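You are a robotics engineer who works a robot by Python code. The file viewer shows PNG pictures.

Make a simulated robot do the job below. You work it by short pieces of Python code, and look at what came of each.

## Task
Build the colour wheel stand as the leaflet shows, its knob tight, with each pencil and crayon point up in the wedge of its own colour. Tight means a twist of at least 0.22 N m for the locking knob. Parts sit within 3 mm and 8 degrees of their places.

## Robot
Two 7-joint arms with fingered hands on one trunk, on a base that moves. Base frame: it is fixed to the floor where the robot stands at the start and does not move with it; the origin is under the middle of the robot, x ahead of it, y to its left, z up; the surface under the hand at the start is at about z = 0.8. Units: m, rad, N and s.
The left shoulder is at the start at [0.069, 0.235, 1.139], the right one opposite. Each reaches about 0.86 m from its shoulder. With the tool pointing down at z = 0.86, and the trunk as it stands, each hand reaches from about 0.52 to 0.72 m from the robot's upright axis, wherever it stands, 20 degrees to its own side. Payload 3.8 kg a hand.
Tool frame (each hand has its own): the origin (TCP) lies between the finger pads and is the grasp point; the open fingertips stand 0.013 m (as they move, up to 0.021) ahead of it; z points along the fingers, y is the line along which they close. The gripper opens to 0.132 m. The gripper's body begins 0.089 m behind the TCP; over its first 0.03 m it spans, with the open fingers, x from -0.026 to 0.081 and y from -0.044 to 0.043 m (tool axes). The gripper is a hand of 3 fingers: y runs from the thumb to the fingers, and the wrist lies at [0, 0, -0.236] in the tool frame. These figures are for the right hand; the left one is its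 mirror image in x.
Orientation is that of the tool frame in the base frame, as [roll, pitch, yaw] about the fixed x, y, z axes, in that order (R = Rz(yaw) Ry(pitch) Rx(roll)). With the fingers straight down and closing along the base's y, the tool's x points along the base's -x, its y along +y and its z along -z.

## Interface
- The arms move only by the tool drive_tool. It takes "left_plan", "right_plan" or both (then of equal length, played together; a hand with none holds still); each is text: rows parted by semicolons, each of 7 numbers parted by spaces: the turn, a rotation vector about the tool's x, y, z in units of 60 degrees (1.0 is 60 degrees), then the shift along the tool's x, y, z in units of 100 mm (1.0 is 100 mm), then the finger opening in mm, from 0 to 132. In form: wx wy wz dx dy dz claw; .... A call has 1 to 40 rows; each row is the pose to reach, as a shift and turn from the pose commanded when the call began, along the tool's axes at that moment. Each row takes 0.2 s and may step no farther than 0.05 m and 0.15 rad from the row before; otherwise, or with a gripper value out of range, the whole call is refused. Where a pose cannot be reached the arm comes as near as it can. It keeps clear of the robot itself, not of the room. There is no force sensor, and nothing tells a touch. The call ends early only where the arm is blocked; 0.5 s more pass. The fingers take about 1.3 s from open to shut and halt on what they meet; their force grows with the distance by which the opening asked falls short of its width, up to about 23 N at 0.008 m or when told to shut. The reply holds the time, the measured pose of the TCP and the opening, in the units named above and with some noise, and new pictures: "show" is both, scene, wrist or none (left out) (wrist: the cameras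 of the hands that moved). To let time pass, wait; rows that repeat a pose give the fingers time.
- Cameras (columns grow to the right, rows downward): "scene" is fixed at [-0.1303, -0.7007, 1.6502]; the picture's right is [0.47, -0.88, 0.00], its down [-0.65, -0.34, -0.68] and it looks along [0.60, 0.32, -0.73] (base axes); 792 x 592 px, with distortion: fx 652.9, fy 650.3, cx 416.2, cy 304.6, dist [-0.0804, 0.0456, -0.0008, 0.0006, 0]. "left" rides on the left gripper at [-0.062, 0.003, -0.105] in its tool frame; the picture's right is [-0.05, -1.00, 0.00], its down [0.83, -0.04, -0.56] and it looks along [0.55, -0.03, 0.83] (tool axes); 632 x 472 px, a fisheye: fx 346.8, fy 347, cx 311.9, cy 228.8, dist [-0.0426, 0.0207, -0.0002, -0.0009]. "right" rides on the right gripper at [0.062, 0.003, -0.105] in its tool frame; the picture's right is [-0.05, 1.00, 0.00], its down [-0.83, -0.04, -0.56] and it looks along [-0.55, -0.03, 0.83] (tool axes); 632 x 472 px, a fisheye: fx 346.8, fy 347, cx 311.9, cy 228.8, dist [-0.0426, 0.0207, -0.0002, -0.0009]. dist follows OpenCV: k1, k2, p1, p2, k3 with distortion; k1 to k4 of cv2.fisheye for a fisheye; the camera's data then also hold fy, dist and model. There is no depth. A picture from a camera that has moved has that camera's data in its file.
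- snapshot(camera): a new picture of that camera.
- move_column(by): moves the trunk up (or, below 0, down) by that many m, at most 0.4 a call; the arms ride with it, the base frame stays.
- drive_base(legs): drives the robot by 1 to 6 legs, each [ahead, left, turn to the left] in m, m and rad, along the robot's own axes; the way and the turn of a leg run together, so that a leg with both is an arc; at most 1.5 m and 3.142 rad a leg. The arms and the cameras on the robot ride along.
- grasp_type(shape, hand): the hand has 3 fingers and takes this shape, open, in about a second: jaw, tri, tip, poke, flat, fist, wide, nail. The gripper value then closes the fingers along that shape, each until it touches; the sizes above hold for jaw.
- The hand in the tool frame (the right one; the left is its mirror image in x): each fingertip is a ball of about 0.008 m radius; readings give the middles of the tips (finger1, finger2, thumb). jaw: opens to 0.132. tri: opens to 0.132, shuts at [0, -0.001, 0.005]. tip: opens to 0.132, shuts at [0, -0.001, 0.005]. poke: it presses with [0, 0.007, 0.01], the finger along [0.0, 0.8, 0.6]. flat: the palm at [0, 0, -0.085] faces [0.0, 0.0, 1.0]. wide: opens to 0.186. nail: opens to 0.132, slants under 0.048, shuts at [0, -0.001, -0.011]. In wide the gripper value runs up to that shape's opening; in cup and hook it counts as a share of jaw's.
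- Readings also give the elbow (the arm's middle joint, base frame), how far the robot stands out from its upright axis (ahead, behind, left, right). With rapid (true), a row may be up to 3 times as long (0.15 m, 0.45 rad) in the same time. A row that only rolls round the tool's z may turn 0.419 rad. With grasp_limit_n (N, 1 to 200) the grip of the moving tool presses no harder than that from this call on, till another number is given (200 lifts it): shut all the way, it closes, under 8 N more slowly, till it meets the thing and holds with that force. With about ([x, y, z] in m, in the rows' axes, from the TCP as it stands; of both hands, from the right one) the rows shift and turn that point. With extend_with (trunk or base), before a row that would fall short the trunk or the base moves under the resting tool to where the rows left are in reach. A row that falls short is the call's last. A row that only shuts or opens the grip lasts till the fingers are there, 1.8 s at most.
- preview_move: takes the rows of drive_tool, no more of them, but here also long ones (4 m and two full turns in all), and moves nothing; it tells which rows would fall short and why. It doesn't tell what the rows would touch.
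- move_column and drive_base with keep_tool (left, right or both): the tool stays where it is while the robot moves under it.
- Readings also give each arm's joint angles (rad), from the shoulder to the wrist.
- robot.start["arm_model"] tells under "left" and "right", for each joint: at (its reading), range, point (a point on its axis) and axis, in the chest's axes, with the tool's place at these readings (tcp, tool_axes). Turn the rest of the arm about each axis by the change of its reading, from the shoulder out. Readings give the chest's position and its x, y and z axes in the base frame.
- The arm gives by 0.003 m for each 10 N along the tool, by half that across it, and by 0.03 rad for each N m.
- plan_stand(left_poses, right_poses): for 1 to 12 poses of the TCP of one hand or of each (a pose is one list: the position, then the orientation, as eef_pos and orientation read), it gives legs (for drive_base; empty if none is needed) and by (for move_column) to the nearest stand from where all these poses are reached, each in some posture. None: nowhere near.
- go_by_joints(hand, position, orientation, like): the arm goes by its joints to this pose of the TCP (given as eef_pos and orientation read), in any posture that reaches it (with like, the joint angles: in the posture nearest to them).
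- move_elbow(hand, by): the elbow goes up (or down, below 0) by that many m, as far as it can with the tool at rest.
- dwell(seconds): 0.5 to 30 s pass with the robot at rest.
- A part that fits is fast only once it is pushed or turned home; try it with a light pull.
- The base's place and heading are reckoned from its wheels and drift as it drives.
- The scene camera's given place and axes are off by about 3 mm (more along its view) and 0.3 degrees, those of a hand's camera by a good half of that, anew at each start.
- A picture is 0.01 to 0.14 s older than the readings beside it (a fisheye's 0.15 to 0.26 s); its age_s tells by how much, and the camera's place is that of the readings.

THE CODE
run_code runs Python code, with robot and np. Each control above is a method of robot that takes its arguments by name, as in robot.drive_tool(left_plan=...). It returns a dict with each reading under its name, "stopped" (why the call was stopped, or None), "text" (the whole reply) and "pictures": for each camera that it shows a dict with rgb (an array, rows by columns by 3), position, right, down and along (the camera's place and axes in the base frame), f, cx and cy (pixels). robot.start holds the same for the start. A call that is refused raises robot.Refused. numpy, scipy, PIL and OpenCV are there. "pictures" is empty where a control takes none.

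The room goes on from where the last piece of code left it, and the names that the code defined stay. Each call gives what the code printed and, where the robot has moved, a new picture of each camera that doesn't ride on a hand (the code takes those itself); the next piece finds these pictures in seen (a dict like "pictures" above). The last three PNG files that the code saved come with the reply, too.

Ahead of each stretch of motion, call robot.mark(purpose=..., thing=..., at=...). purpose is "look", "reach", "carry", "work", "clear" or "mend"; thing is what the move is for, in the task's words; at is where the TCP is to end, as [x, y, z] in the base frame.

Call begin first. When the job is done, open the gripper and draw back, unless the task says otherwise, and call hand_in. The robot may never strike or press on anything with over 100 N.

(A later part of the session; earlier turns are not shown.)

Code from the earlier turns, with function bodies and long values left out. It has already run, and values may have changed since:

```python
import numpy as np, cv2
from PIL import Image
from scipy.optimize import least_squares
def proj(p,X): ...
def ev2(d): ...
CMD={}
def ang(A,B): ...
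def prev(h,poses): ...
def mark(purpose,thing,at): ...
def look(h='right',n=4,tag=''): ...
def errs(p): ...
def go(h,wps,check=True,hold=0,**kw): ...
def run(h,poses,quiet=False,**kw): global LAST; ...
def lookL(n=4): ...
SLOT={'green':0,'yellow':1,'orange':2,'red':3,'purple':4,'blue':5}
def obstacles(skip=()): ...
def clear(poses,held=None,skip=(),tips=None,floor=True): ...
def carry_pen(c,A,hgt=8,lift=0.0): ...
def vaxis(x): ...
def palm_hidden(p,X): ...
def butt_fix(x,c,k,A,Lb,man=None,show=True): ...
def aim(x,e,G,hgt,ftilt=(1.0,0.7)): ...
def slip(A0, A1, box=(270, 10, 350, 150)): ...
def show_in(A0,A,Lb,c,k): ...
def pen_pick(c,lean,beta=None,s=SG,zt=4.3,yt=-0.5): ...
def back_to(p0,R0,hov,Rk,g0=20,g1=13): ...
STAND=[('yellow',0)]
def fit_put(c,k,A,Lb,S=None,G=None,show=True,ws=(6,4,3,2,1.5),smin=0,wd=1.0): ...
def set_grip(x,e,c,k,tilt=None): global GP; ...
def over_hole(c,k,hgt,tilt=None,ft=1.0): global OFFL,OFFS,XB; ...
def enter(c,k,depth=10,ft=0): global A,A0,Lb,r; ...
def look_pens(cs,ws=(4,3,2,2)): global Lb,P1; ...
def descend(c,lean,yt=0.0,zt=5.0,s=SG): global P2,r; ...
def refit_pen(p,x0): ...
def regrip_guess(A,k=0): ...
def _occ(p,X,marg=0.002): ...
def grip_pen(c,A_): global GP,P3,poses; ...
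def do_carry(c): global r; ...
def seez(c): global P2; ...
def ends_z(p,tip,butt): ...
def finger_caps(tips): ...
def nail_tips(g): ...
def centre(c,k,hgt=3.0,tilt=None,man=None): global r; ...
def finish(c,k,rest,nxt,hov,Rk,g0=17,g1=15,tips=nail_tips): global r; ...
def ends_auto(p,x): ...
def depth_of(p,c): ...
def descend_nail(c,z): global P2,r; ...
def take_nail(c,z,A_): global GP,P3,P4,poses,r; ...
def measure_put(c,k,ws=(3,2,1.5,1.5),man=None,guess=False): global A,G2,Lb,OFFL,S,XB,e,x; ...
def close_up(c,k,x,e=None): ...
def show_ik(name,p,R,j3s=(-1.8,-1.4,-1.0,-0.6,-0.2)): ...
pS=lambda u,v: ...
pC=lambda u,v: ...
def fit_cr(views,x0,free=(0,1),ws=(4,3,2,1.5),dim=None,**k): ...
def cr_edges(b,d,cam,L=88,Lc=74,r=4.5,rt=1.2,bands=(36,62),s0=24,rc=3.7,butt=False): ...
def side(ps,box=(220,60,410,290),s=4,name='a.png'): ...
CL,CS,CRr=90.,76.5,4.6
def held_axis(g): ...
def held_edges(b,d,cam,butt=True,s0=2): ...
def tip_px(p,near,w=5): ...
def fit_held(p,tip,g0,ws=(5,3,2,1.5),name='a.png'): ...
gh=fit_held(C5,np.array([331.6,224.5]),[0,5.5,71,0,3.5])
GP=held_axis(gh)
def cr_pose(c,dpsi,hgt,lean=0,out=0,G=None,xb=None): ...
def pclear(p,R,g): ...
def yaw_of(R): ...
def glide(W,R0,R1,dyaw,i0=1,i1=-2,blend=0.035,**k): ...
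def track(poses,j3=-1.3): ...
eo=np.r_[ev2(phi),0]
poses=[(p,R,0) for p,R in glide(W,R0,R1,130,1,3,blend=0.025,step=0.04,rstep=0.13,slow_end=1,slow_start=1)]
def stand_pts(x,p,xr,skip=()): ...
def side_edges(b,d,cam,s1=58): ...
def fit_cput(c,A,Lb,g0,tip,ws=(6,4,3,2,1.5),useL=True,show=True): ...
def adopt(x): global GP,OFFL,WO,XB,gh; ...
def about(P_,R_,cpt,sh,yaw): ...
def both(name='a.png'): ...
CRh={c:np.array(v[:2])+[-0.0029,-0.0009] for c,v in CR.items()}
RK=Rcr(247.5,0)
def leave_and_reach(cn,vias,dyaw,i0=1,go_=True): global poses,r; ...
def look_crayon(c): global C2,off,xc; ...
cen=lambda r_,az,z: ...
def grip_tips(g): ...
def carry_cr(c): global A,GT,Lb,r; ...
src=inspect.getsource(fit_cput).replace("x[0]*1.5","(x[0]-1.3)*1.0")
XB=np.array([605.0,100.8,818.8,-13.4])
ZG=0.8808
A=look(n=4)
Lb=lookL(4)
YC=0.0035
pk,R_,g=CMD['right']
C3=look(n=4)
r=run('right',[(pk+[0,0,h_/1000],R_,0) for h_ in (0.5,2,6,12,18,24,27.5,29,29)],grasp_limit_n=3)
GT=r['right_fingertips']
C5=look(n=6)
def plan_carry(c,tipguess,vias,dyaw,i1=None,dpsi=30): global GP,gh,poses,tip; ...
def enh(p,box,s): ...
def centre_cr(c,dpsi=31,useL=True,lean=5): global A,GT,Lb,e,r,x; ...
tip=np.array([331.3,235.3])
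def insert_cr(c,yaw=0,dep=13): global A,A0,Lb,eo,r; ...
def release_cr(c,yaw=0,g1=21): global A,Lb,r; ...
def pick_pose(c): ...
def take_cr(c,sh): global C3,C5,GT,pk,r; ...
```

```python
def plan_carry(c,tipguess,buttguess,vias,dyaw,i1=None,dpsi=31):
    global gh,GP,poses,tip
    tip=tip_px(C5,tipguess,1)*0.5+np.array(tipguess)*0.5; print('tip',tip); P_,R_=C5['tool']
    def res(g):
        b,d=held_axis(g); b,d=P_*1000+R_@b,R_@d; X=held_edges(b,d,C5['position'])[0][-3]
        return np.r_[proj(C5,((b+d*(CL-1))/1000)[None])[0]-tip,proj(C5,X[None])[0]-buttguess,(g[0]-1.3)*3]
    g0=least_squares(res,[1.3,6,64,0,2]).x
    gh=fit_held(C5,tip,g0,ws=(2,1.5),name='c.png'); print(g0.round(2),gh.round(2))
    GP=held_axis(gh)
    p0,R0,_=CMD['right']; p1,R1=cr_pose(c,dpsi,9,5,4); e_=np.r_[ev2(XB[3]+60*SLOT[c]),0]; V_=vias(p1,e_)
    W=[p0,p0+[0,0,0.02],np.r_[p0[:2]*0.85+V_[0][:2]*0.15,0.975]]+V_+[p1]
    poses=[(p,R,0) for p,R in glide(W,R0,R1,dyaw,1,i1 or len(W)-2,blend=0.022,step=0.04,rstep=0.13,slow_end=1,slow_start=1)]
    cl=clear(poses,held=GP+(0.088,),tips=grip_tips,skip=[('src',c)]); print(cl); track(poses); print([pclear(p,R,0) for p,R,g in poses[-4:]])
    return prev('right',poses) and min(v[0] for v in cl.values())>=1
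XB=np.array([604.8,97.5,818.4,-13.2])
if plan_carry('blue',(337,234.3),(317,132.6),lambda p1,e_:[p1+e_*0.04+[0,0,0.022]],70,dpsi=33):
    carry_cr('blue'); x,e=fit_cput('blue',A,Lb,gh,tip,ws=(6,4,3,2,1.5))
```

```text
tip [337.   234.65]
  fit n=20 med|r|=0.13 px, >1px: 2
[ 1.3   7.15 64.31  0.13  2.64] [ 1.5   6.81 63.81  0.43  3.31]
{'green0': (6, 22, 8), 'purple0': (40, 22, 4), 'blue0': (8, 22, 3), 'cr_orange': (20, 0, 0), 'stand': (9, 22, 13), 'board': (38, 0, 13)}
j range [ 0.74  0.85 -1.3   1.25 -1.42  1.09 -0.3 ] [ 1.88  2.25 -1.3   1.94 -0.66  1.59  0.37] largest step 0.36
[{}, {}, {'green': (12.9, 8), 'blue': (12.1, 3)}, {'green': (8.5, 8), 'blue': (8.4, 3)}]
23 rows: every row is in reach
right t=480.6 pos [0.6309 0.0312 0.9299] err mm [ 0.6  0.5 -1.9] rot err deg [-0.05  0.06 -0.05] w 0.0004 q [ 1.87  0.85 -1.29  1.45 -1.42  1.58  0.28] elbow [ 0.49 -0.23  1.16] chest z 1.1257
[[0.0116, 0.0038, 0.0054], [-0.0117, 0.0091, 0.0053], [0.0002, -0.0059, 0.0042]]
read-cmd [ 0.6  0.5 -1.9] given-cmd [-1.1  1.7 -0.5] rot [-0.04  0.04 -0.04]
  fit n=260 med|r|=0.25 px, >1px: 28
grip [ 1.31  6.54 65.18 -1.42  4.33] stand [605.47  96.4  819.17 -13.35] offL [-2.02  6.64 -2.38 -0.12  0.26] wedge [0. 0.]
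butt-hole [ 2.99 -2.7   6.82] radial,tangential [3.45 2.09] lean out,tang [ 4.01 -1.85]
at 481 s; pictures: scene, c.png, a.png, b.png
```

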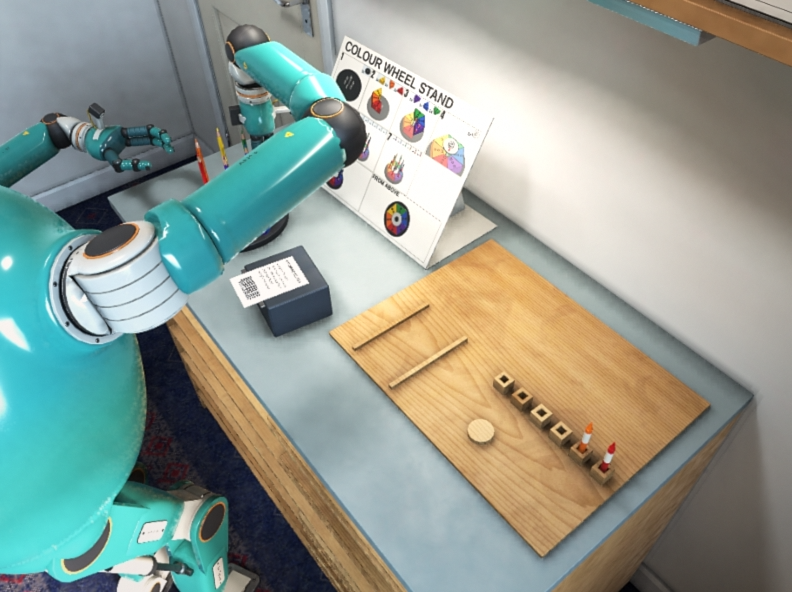

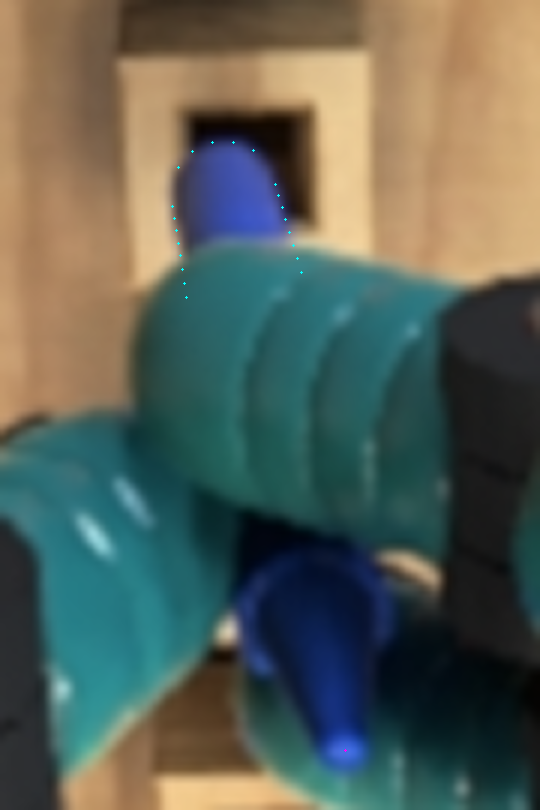

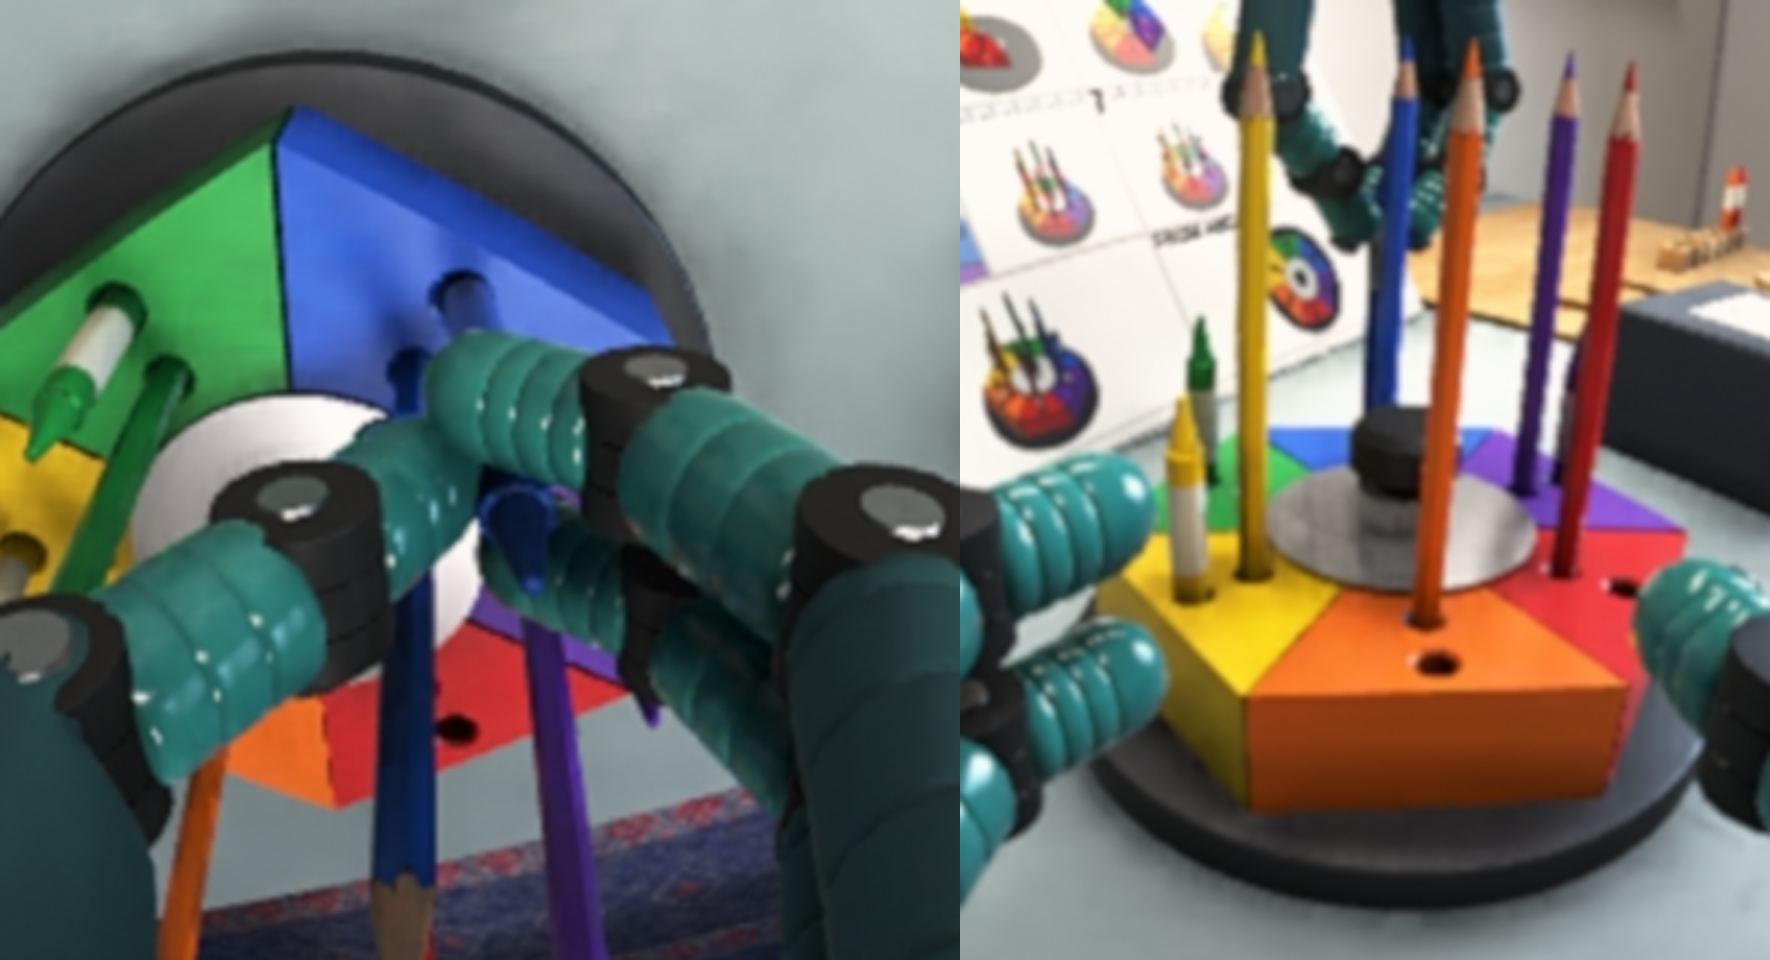

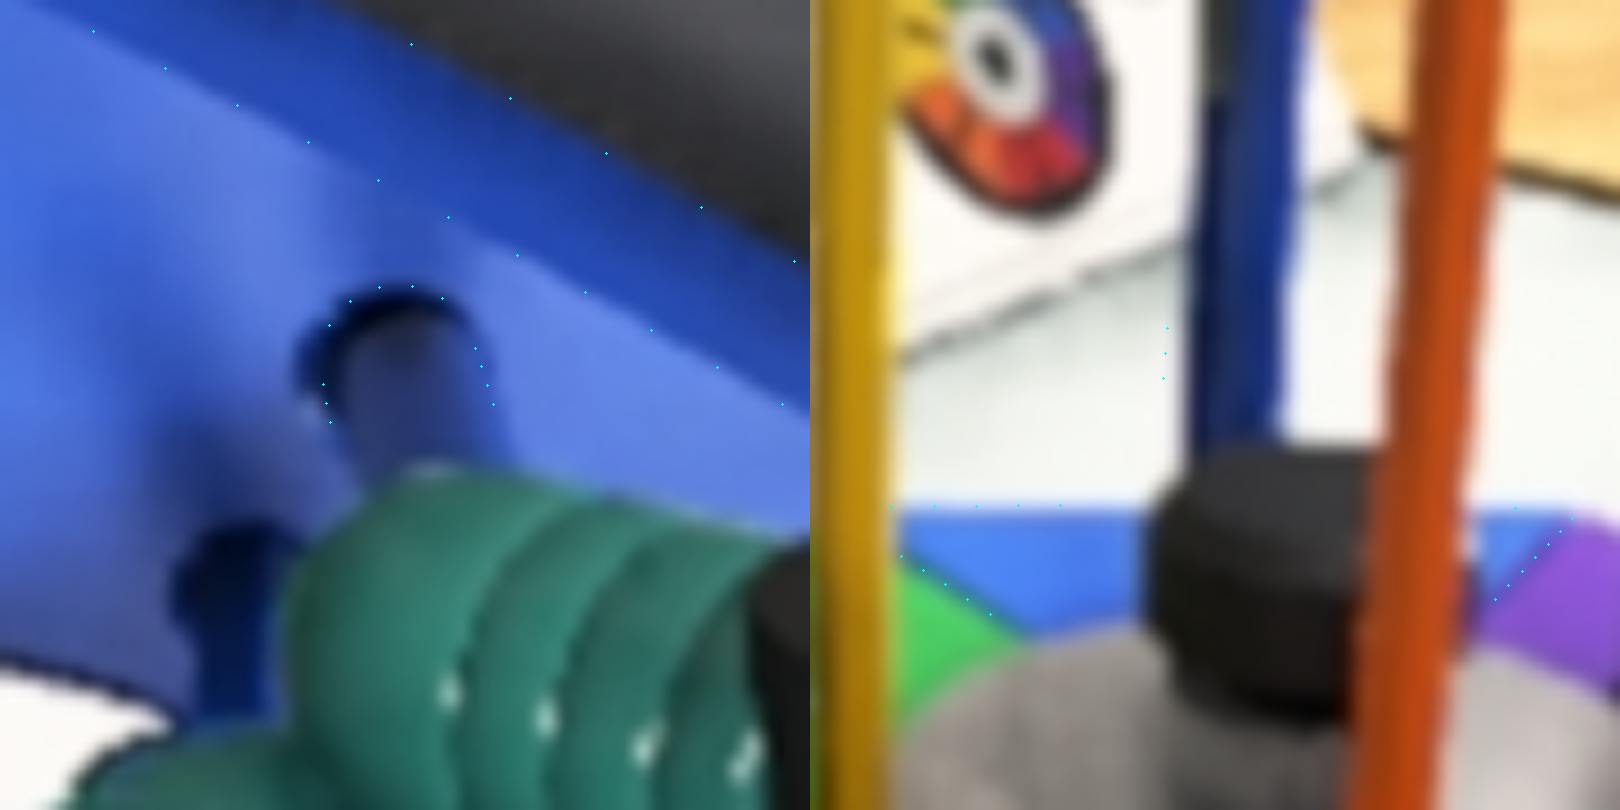

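```python
src=src.replace("useL=True,show=True","useL=True,show=True,wg=0.03").replace("(x[1:5]-x0[1:5])*0.03","(x[1:5]-x0[1:5])*wg"); exec(src)
XB=x[5:9].copy(); OFFL=x[9:12].copy()
x,e=fit_cput('blue',A,Lb,[1.3,7.1,64.2,0.2,2.7],tip,ws=(1.5,1.5),wg=8)
```

```text
fit n=274 med|r|=0.25 px, >1px: 33
grip [ 1.32  7.09 64.2   0.2   2.73] stand [605.46  96.37 819.24 -13.36] offL [-1.99  6.69 -2.44 -0.11  0.28] wedge [0.06 0.03]
butt-hole [ 0.05 -3.41  7.74] radial,tangential [ 3.28 -0.92] lean out,tang [4.49 0.38]
at 481 s; pictures: b.png
```

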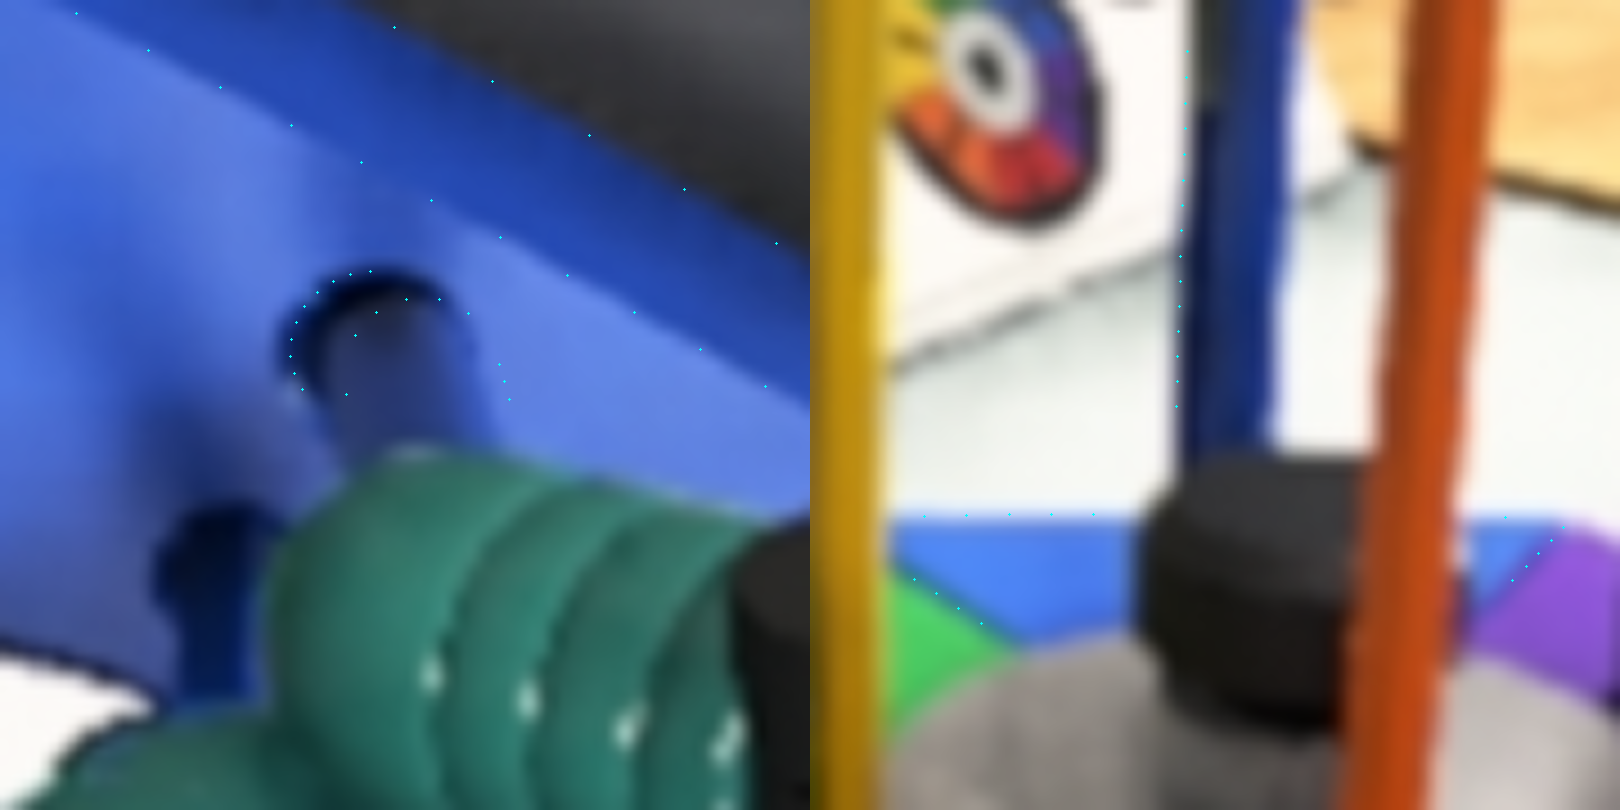

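```python
x,e=fit_cput('blue',A,Lb,[1.3,6.85,64.2,0.25,3.6],tip,ws=(1.5,1.5),wg=4)
Image.open('b.png').save('c.png')
def centre_cr(c,dpsi=31,useL=True,lean=5,wg=3):
    global r,A,Lb,x,e,GT
    adopt(x); p1,R1=cr_pose(c,dpsi,3,lean); p1=p1+WO*0.5; print(pclear(p1,R1,0), ang(CMD['right'][1],R1))
    mark('carry',c+' crayon',p1)
    r=go('right',[(p1+[0,0,0.003],R1,0),(p1,R1,0)],step=0.005,rstep=0.03,blend=0.002,ease=False,hold=2); GT=r['right_fingertips']; print(GT)
    A=look(n=6); Lb=lookL(6); print(errs(A),tip_px(A,tip,3),tip)
    x,e=fit_cput(c,A,Lb,gh,tip,ws=(3,2,1.5),useL=useL,wg=wg)
centre_cr('blue',dpsi=30,lean=4.5)
```

```text
fit n=269 med|r|=0.23 px, >1px: 29
grip [ 1.26  6.78 64.23  0.25  3.59] stand [605.51  96.4  819.27 -13.29] offL [-2.23  6.69 -2.45 -0.09  0.07] wedge [0.13 0.66]
butt-hole [ 0.59 -3.04  7.73] radial,tangential [ 3.08 -0.31] lean out,tang [ 5.   -0.33]
{'green': (5.5, 8), 'blue': (3.3, 3)} 0.0549803098924176
right t=481.7 pos [0.6306 0.0347 0.927 ] err mm [ 0.5  0.8 -0. ] rot err deg [ 0.09 -0.05  0.29] w 0.0004 q [ 1.86  0.83 -1.29  1.44 -1.43  1.58  0.33] elbow [ 0.5  -0.23  1.16] chest z 1.1257
[[0.0116, 0.0038, 0.0054], [-0.0117, 0.0091, 0.0053], [0.0002, -0.0059, 0.0042]]
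read-cmd [ 0.5  0.8 -0. ] given-cmd [-0.   1.  -0.6] rot [ 0.01 -0.02  0.1 ] [338. 235.] [337.   234.65]
  fit n=260 med|r|=0.26 px, >1px: 30
grip [ 1.24  6.78 64.27  0.27  3.54] stand [605.35  96.89 819.31 -13.71] offL [-2.13  6.24 -2.5  -0.14  0.34] wedge [0. 0.]
butt-hole [ 0.63 -0.03  2.92] radial,tangential [0.21 0.59] lean out,tang [4.48 0.09]
at 482 s; pictures: scene, c.png, b.png
```

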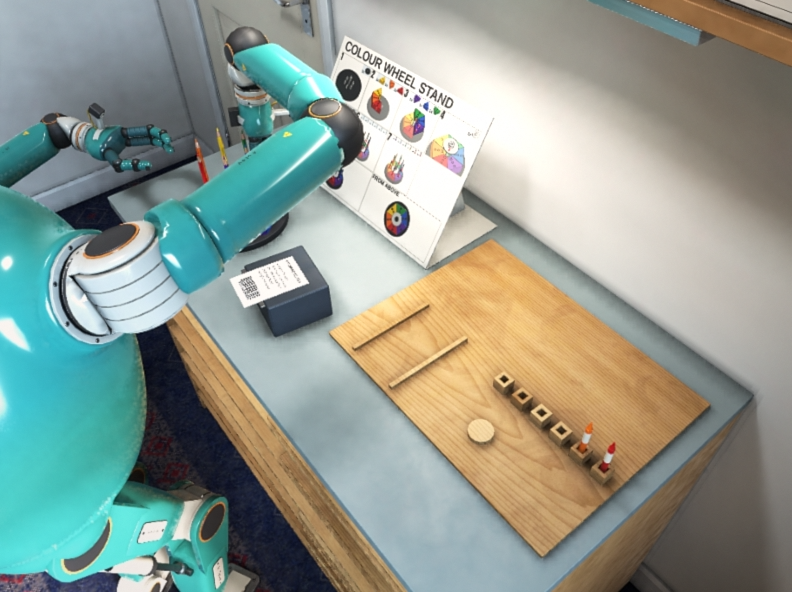

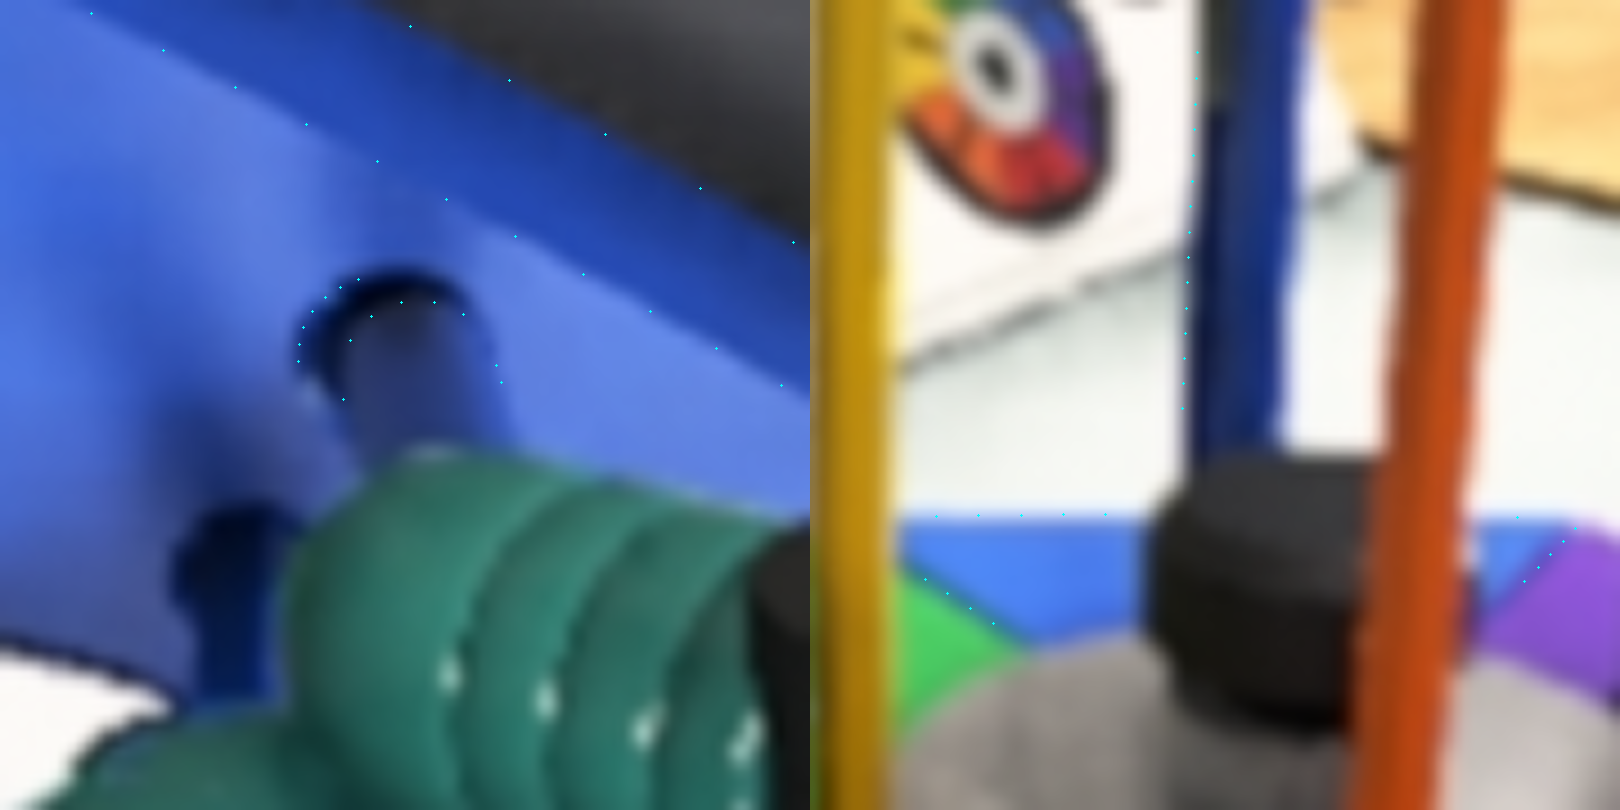

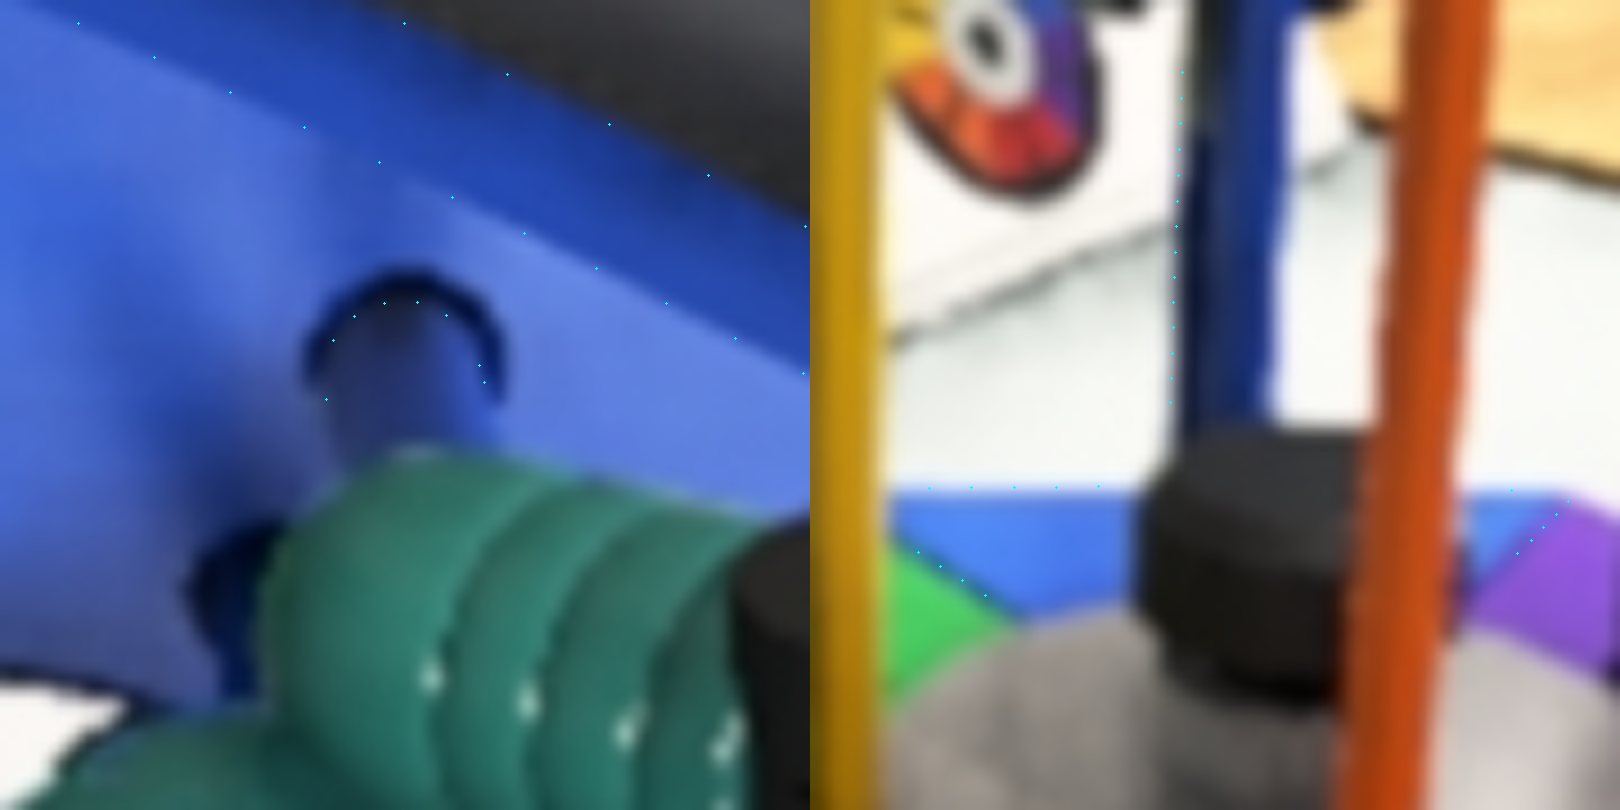

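```python
e=np.array([0.4,0.0,2.9]); insert_cr('blue')
```

```text
{'green': (3.4, 8), 'blue': (2.8, 3)} [0.6295 0.0349 0.9111]
right t=483.3 pos [0.6306 0.0336 0.9118] err mm [ 1.1 -1.3  0.7] rot err deg [ 0.09 -0.05  0.18] w 0.0004 q [ 1.84  0.83 -1.3   1.44 -1.44  1.55  0.33] elbow [ 0.5  -0.23  1.15] chest z 1.1257
[[0.0116, 0.0038, 0.0054], [-0.0119, 0.007, 0.0052], [-0.0004, -0.0033, 0.0033]]
[339. 239.] [337.   234.65]
at 483 s; pictures: scene, a.png
```

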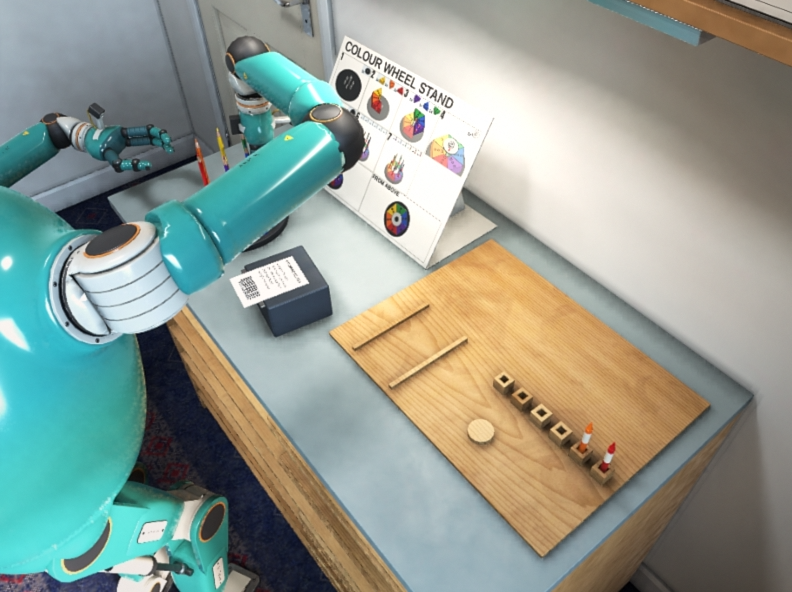

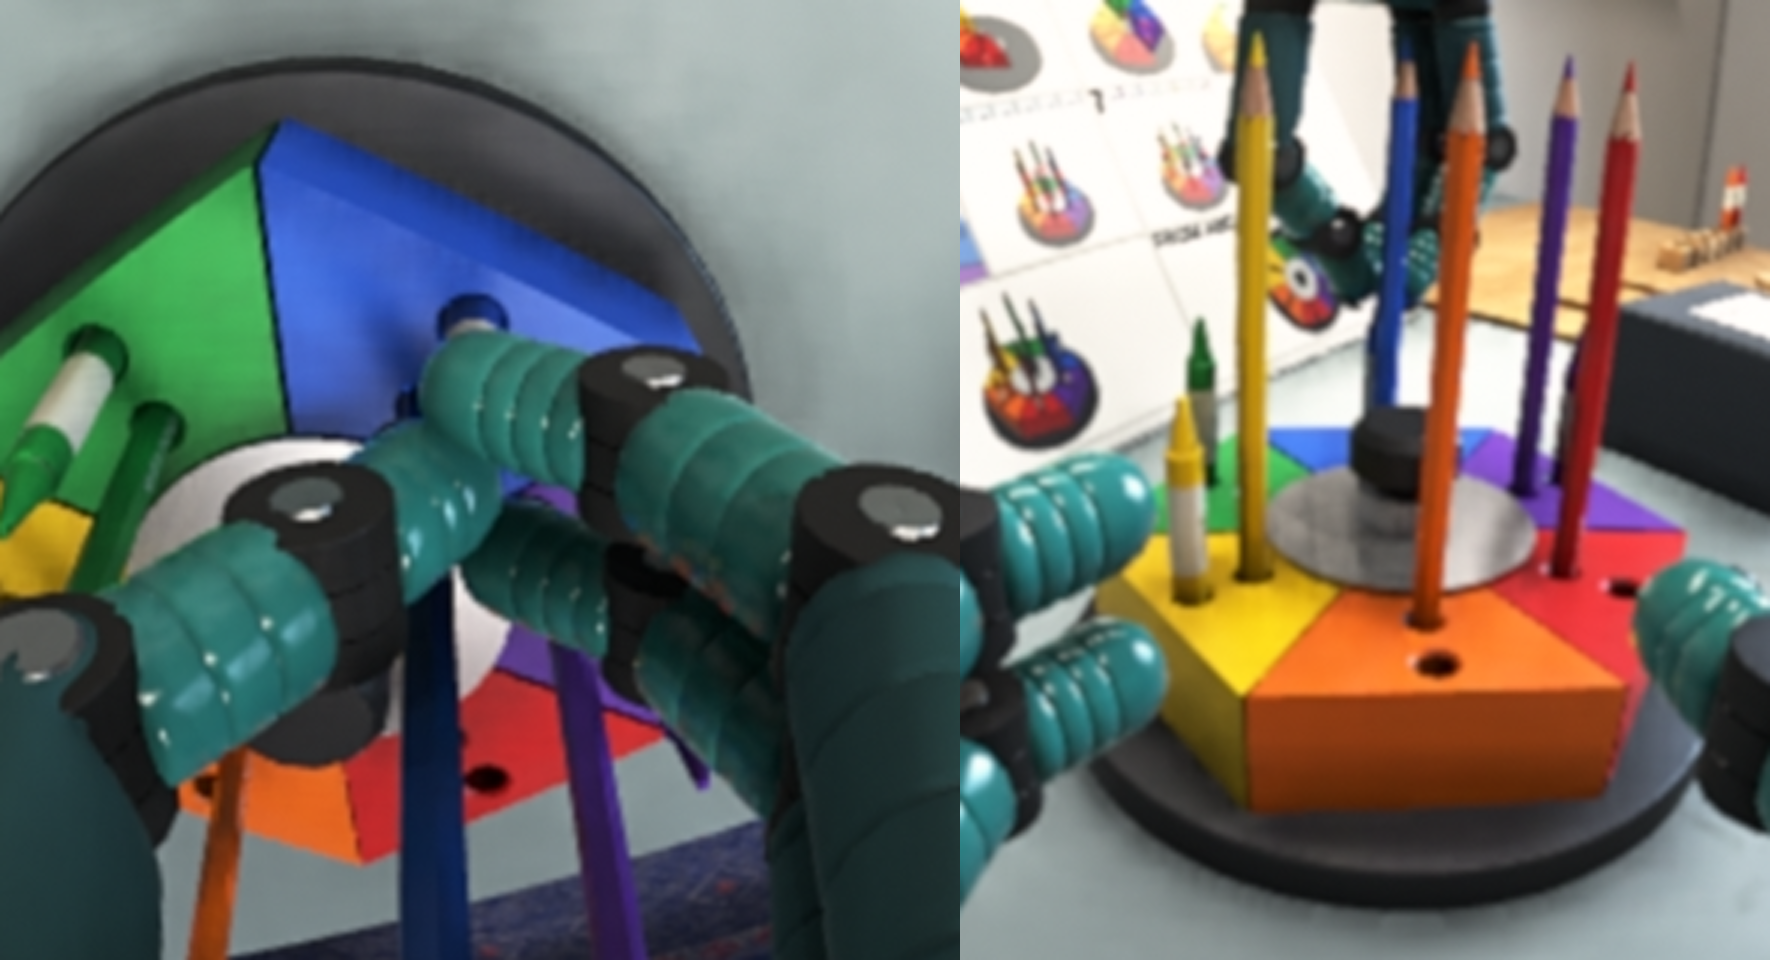

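```python
STAND.append(('blue',1))
P_,R_,_=CMD['right']; mark('clear','blue crayon',P_+eo*0.001)
r=run('right',[(P_+eo*ro/1000,R_,g) for ro,g in ((0.4,10),(1,19))],quiet=True); print(pclear(*CMD['right']))
A=look(n=4); Lb=lookL(4); both('c.png')
def pick_pose(c): return np.r_[CRh[c],ZG]-RK@np.array([0.0015,YC+0.0002,0])
if leave_and_reach('orange',lambda p,ex:[p+ex*0.014+eo*0.012+[0,0,0.024],np.array([0.615,-0.10,0.955])],-70,i0=1): look_crayon('orange')
```

```text
{'green': (3.7, 8), 'blue': (8.3, 11)}
{'green0': (10, 0, 8), 'blue0': (13, 0, 11), 'green1': (30, 0, 7), 'blue1': (5, 0, 3), 'cr_red': (20, 20, 0)}
j range [ 0.57  0.85 -1.3   1.08 -1.44  1.06 -0.48] [ 1.85  2.26 -1.3   1.95 -0.5   1.57  0.48] largest step 0.45
22 rows: every row is in reach
right t=489.2 pos [ 0.4063 -0.6864  0.8798] err mm [ 0.6 -0.9 -1. ] rot err deg [-0.06 -0.14  0.37] w 0.0273 q [ 1.42  2.05 -1.93  1.08 -0.78  1.13 -0.38] elbow [ 0.22 -0.48  1.22] chest z 1.1266
read-cmd [ 0.6 -0.9 -1. ] given-cmd [ 0.3  0.  -1.4] rot [ 0.08 -0.16  0.11] [[0.0119, 0.0225, 0.0045], [-0.012, 0.0217, 0.005], [-0.0001, -0.0228, 0.0042]]
  fit n=58 med|r|=0.41 px, >1px: 8
  fit n=59 med|r|=0.31 px, >1px: 11
[ 402.1 -682.6  811.     0.     0.     4.6   76.5   42.4   66.7   90. ] in tool [-1.32  4.36  0.8 ]
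at 489 s; pictures: scene, c.png, a.png
```

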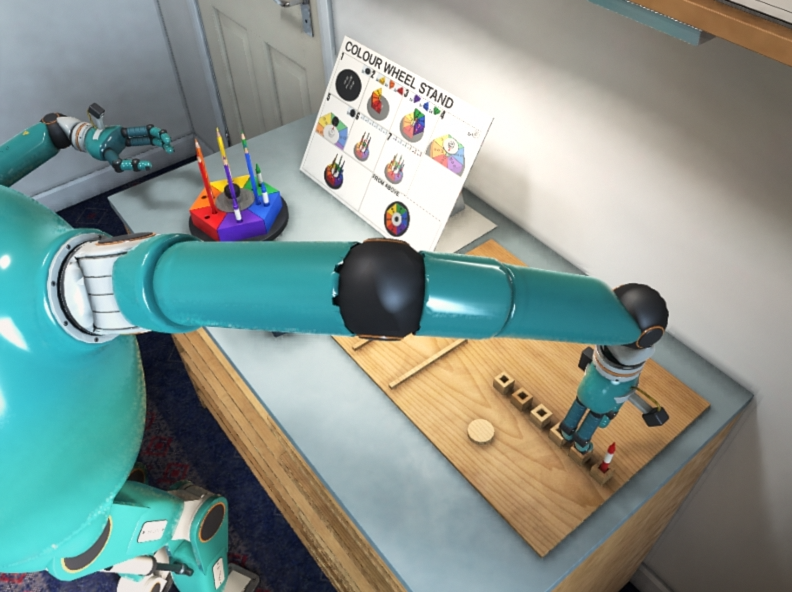

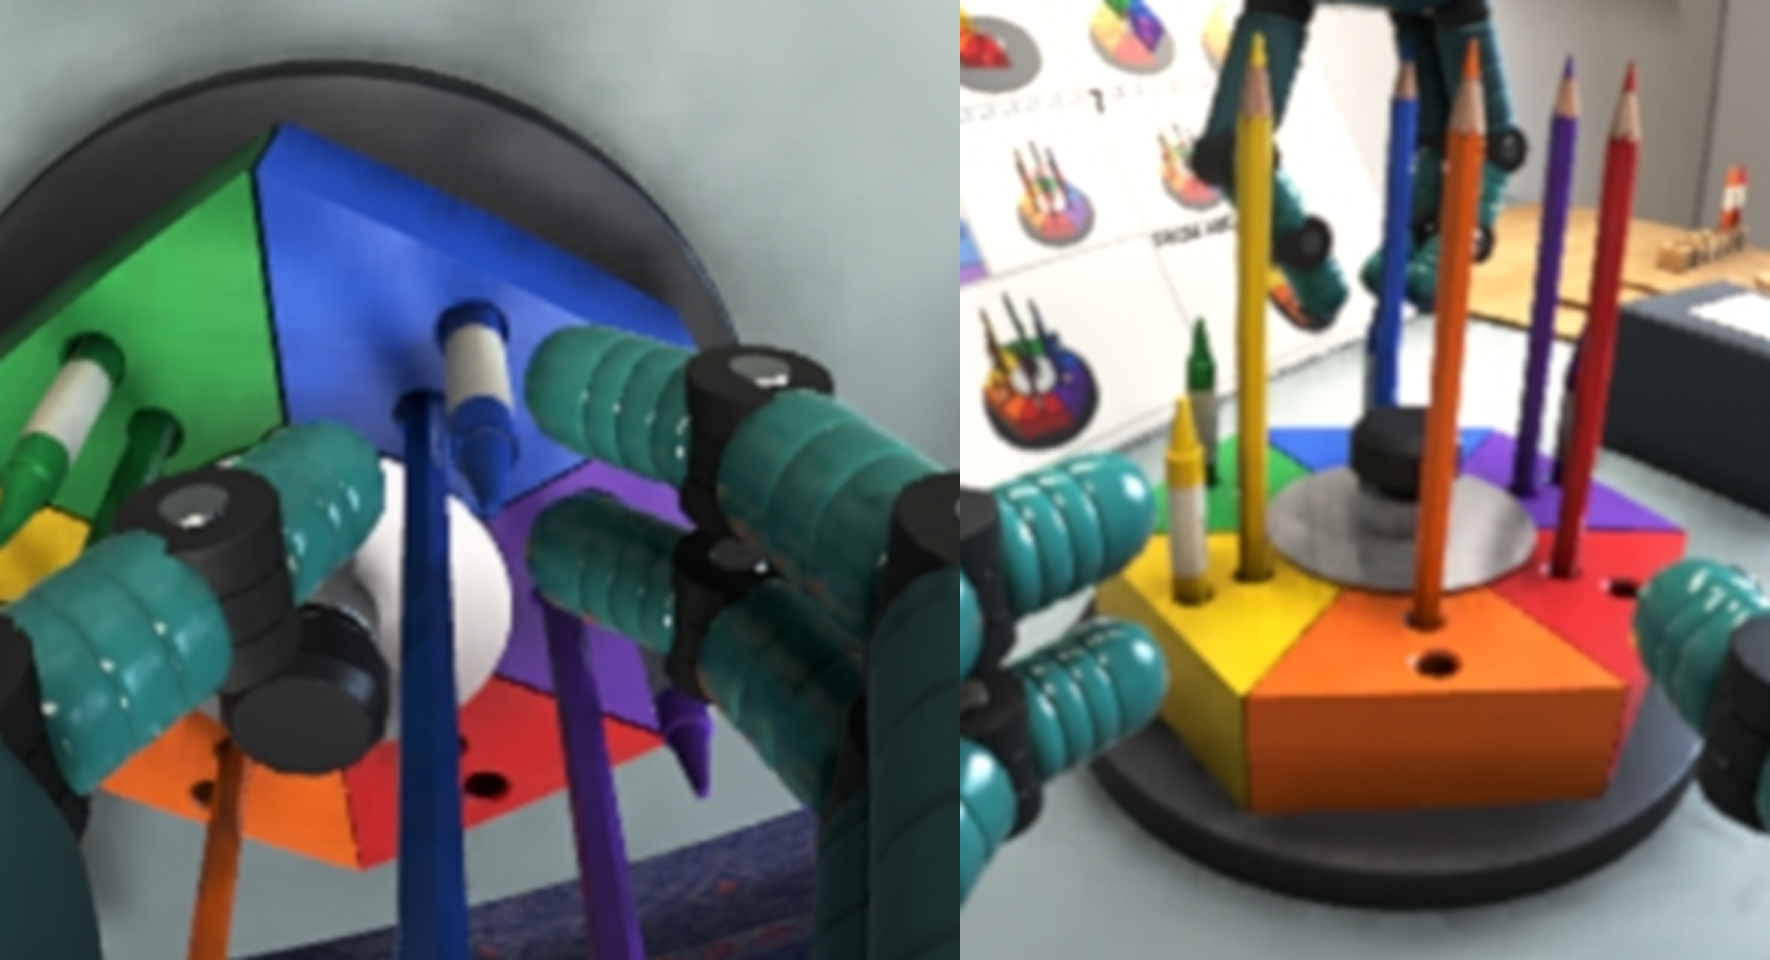

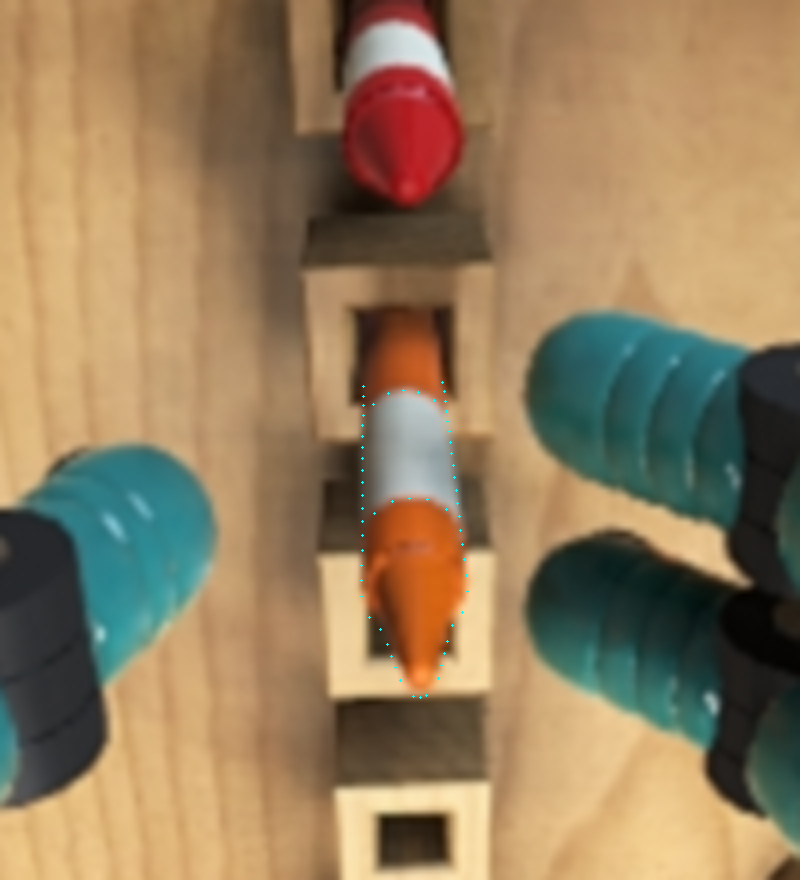

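```python
take_cr('orange',(-1.7,0,0))
```

```text
[[0.0111, 0.0078, 0.0056], [-0.0116, 0.0054, 0.0052], [0.0003, -0.0079, 0.0045]]
right t=492.8 pos [ 0.407  -0.6829  0.91  ] err mm [0.7 1.  0.2] rot err deg [-0.1  -0.24  0.26] w 0.0 q [ 1.48  2.12 -1.86  1.1  -0.88  1.22 -0.33] elbow [ 0.2  -0.48  1.23] chest z 1.1254
[[0.0121, 0.0068, 0.0053], [-0.012, 0.004, 0.0047], [-0.0002, -0.0075, 0.0045]]
at 493 s; pictures: scene, a.png
```

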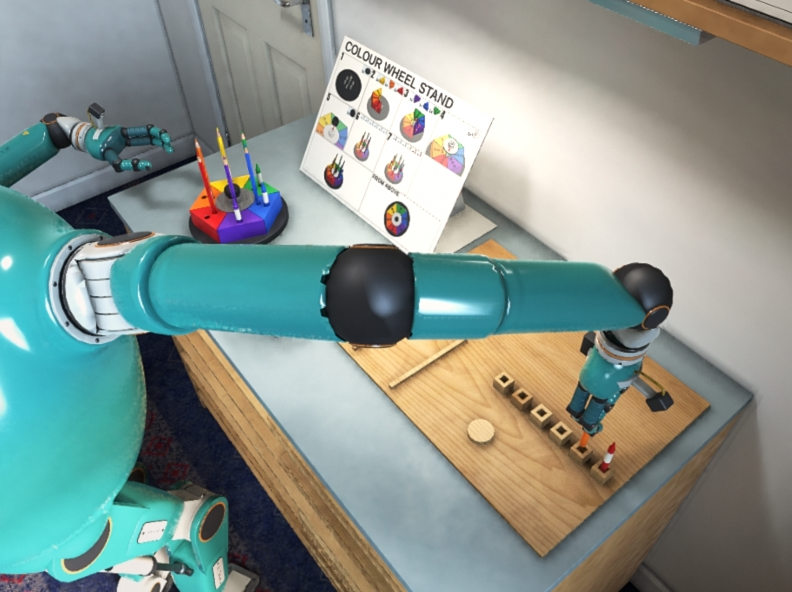

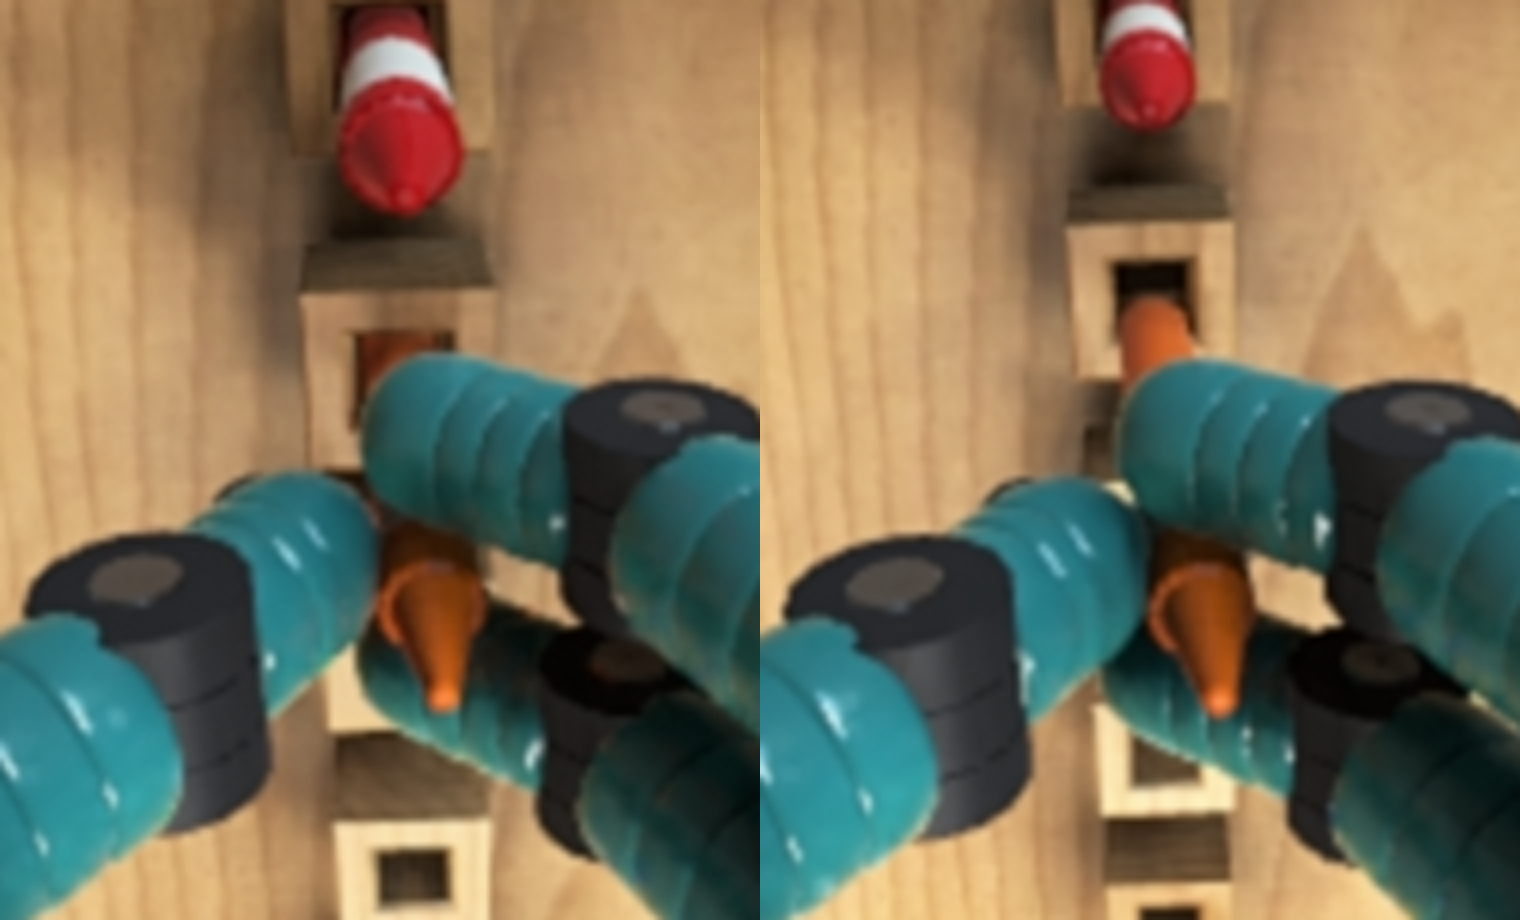

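```python
XB=np.array([602.8,101.0,818.8,-13.4]); OFFL=np.array([0.5,2.4,-2.0])
if plan_carry('orange',(334.3,235.5),(317.3,133.7),lambda p1,e_:[cen(0.125,228,1.028),cen(0.092,165,1.032),np.r_[(p1+e_*0.009)[:2],1.022]],250,dpsi=31):
    carry_cr('orange'); x,e=fit_cput('orange',A,Lb,gh,tip,ws=(5,4,3,2,1.5),wg=0.5)
```

```text
tip [334.65 235.25]
  fit n=19 med|r|=0.22 px, >1px: 3
[ 1.3   6.6  63.77  0.57  2.13] [ 1.5   6.36 63.48  0.55  2.61]
{'yellow0': (40, 40, 4), 'orange0': (3, 40, 3), 'red0': (9, 40, 8), 'cr_red': (22, 0, 0), 'stand': (10, 40, 13), 'board': (39, 0, 13)}
j range [ 0.63  0.48 -1.3   1.09 -1.55  1.14 -2.56] [ 2.16  2.35 -1.3   2.21 -0.53  1.69 -0.46] largest step 0.46
[{'orange': (7.1, 3)}, {'orange': (5.2, 3)}, {'orange': (4.1, 3), 'red': (11.8, 8)}, {'orange': (3.7, 3), 'red': (10.6, 8)}]
Traceback (most recent call last):
  File "code212", line 2, in <module>
    if plan_carry('orange',(334.3,235.5),(317.3,133.7),lambda p1,e_:[cen(0.125,228,1.028),cen(0.092,165,1.032),np.r_[(p1+e_*0.009)[:2],1.022]],250,dpsi=31):
       ~~~~~~~~~~^^^^^^^^^^^^^^^^^^^^^^^^^^^^^^^^^^^^^^^^^^^^^^^^^^^^^^^^^^^^^^^^^^^^^^^^^^^^^^^^^^^^^^^^^^^^^^^^^^^^^^^^^^^^^^^^^^^^^^^^^^^^^^^^^^^^^^^^^^
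  File "code206", line 14, in plan_carry
    return prev('right',poses) and min(v[0] for v in cl.values())>=1
           ~~~~^^^^^^^^^^^^^^^
  File "code13", line 42, in prev
    r=robot.preview_move(**{h+'_plan':torows(h,poses)}); t=r['text'].split('\n')[0]; print(len(poses),'rows:',t[:420]); return 'would fall short' not in t
Refused: the rows must be a list of 1 to 40 entries
at 493 s; pictures: c.png
```

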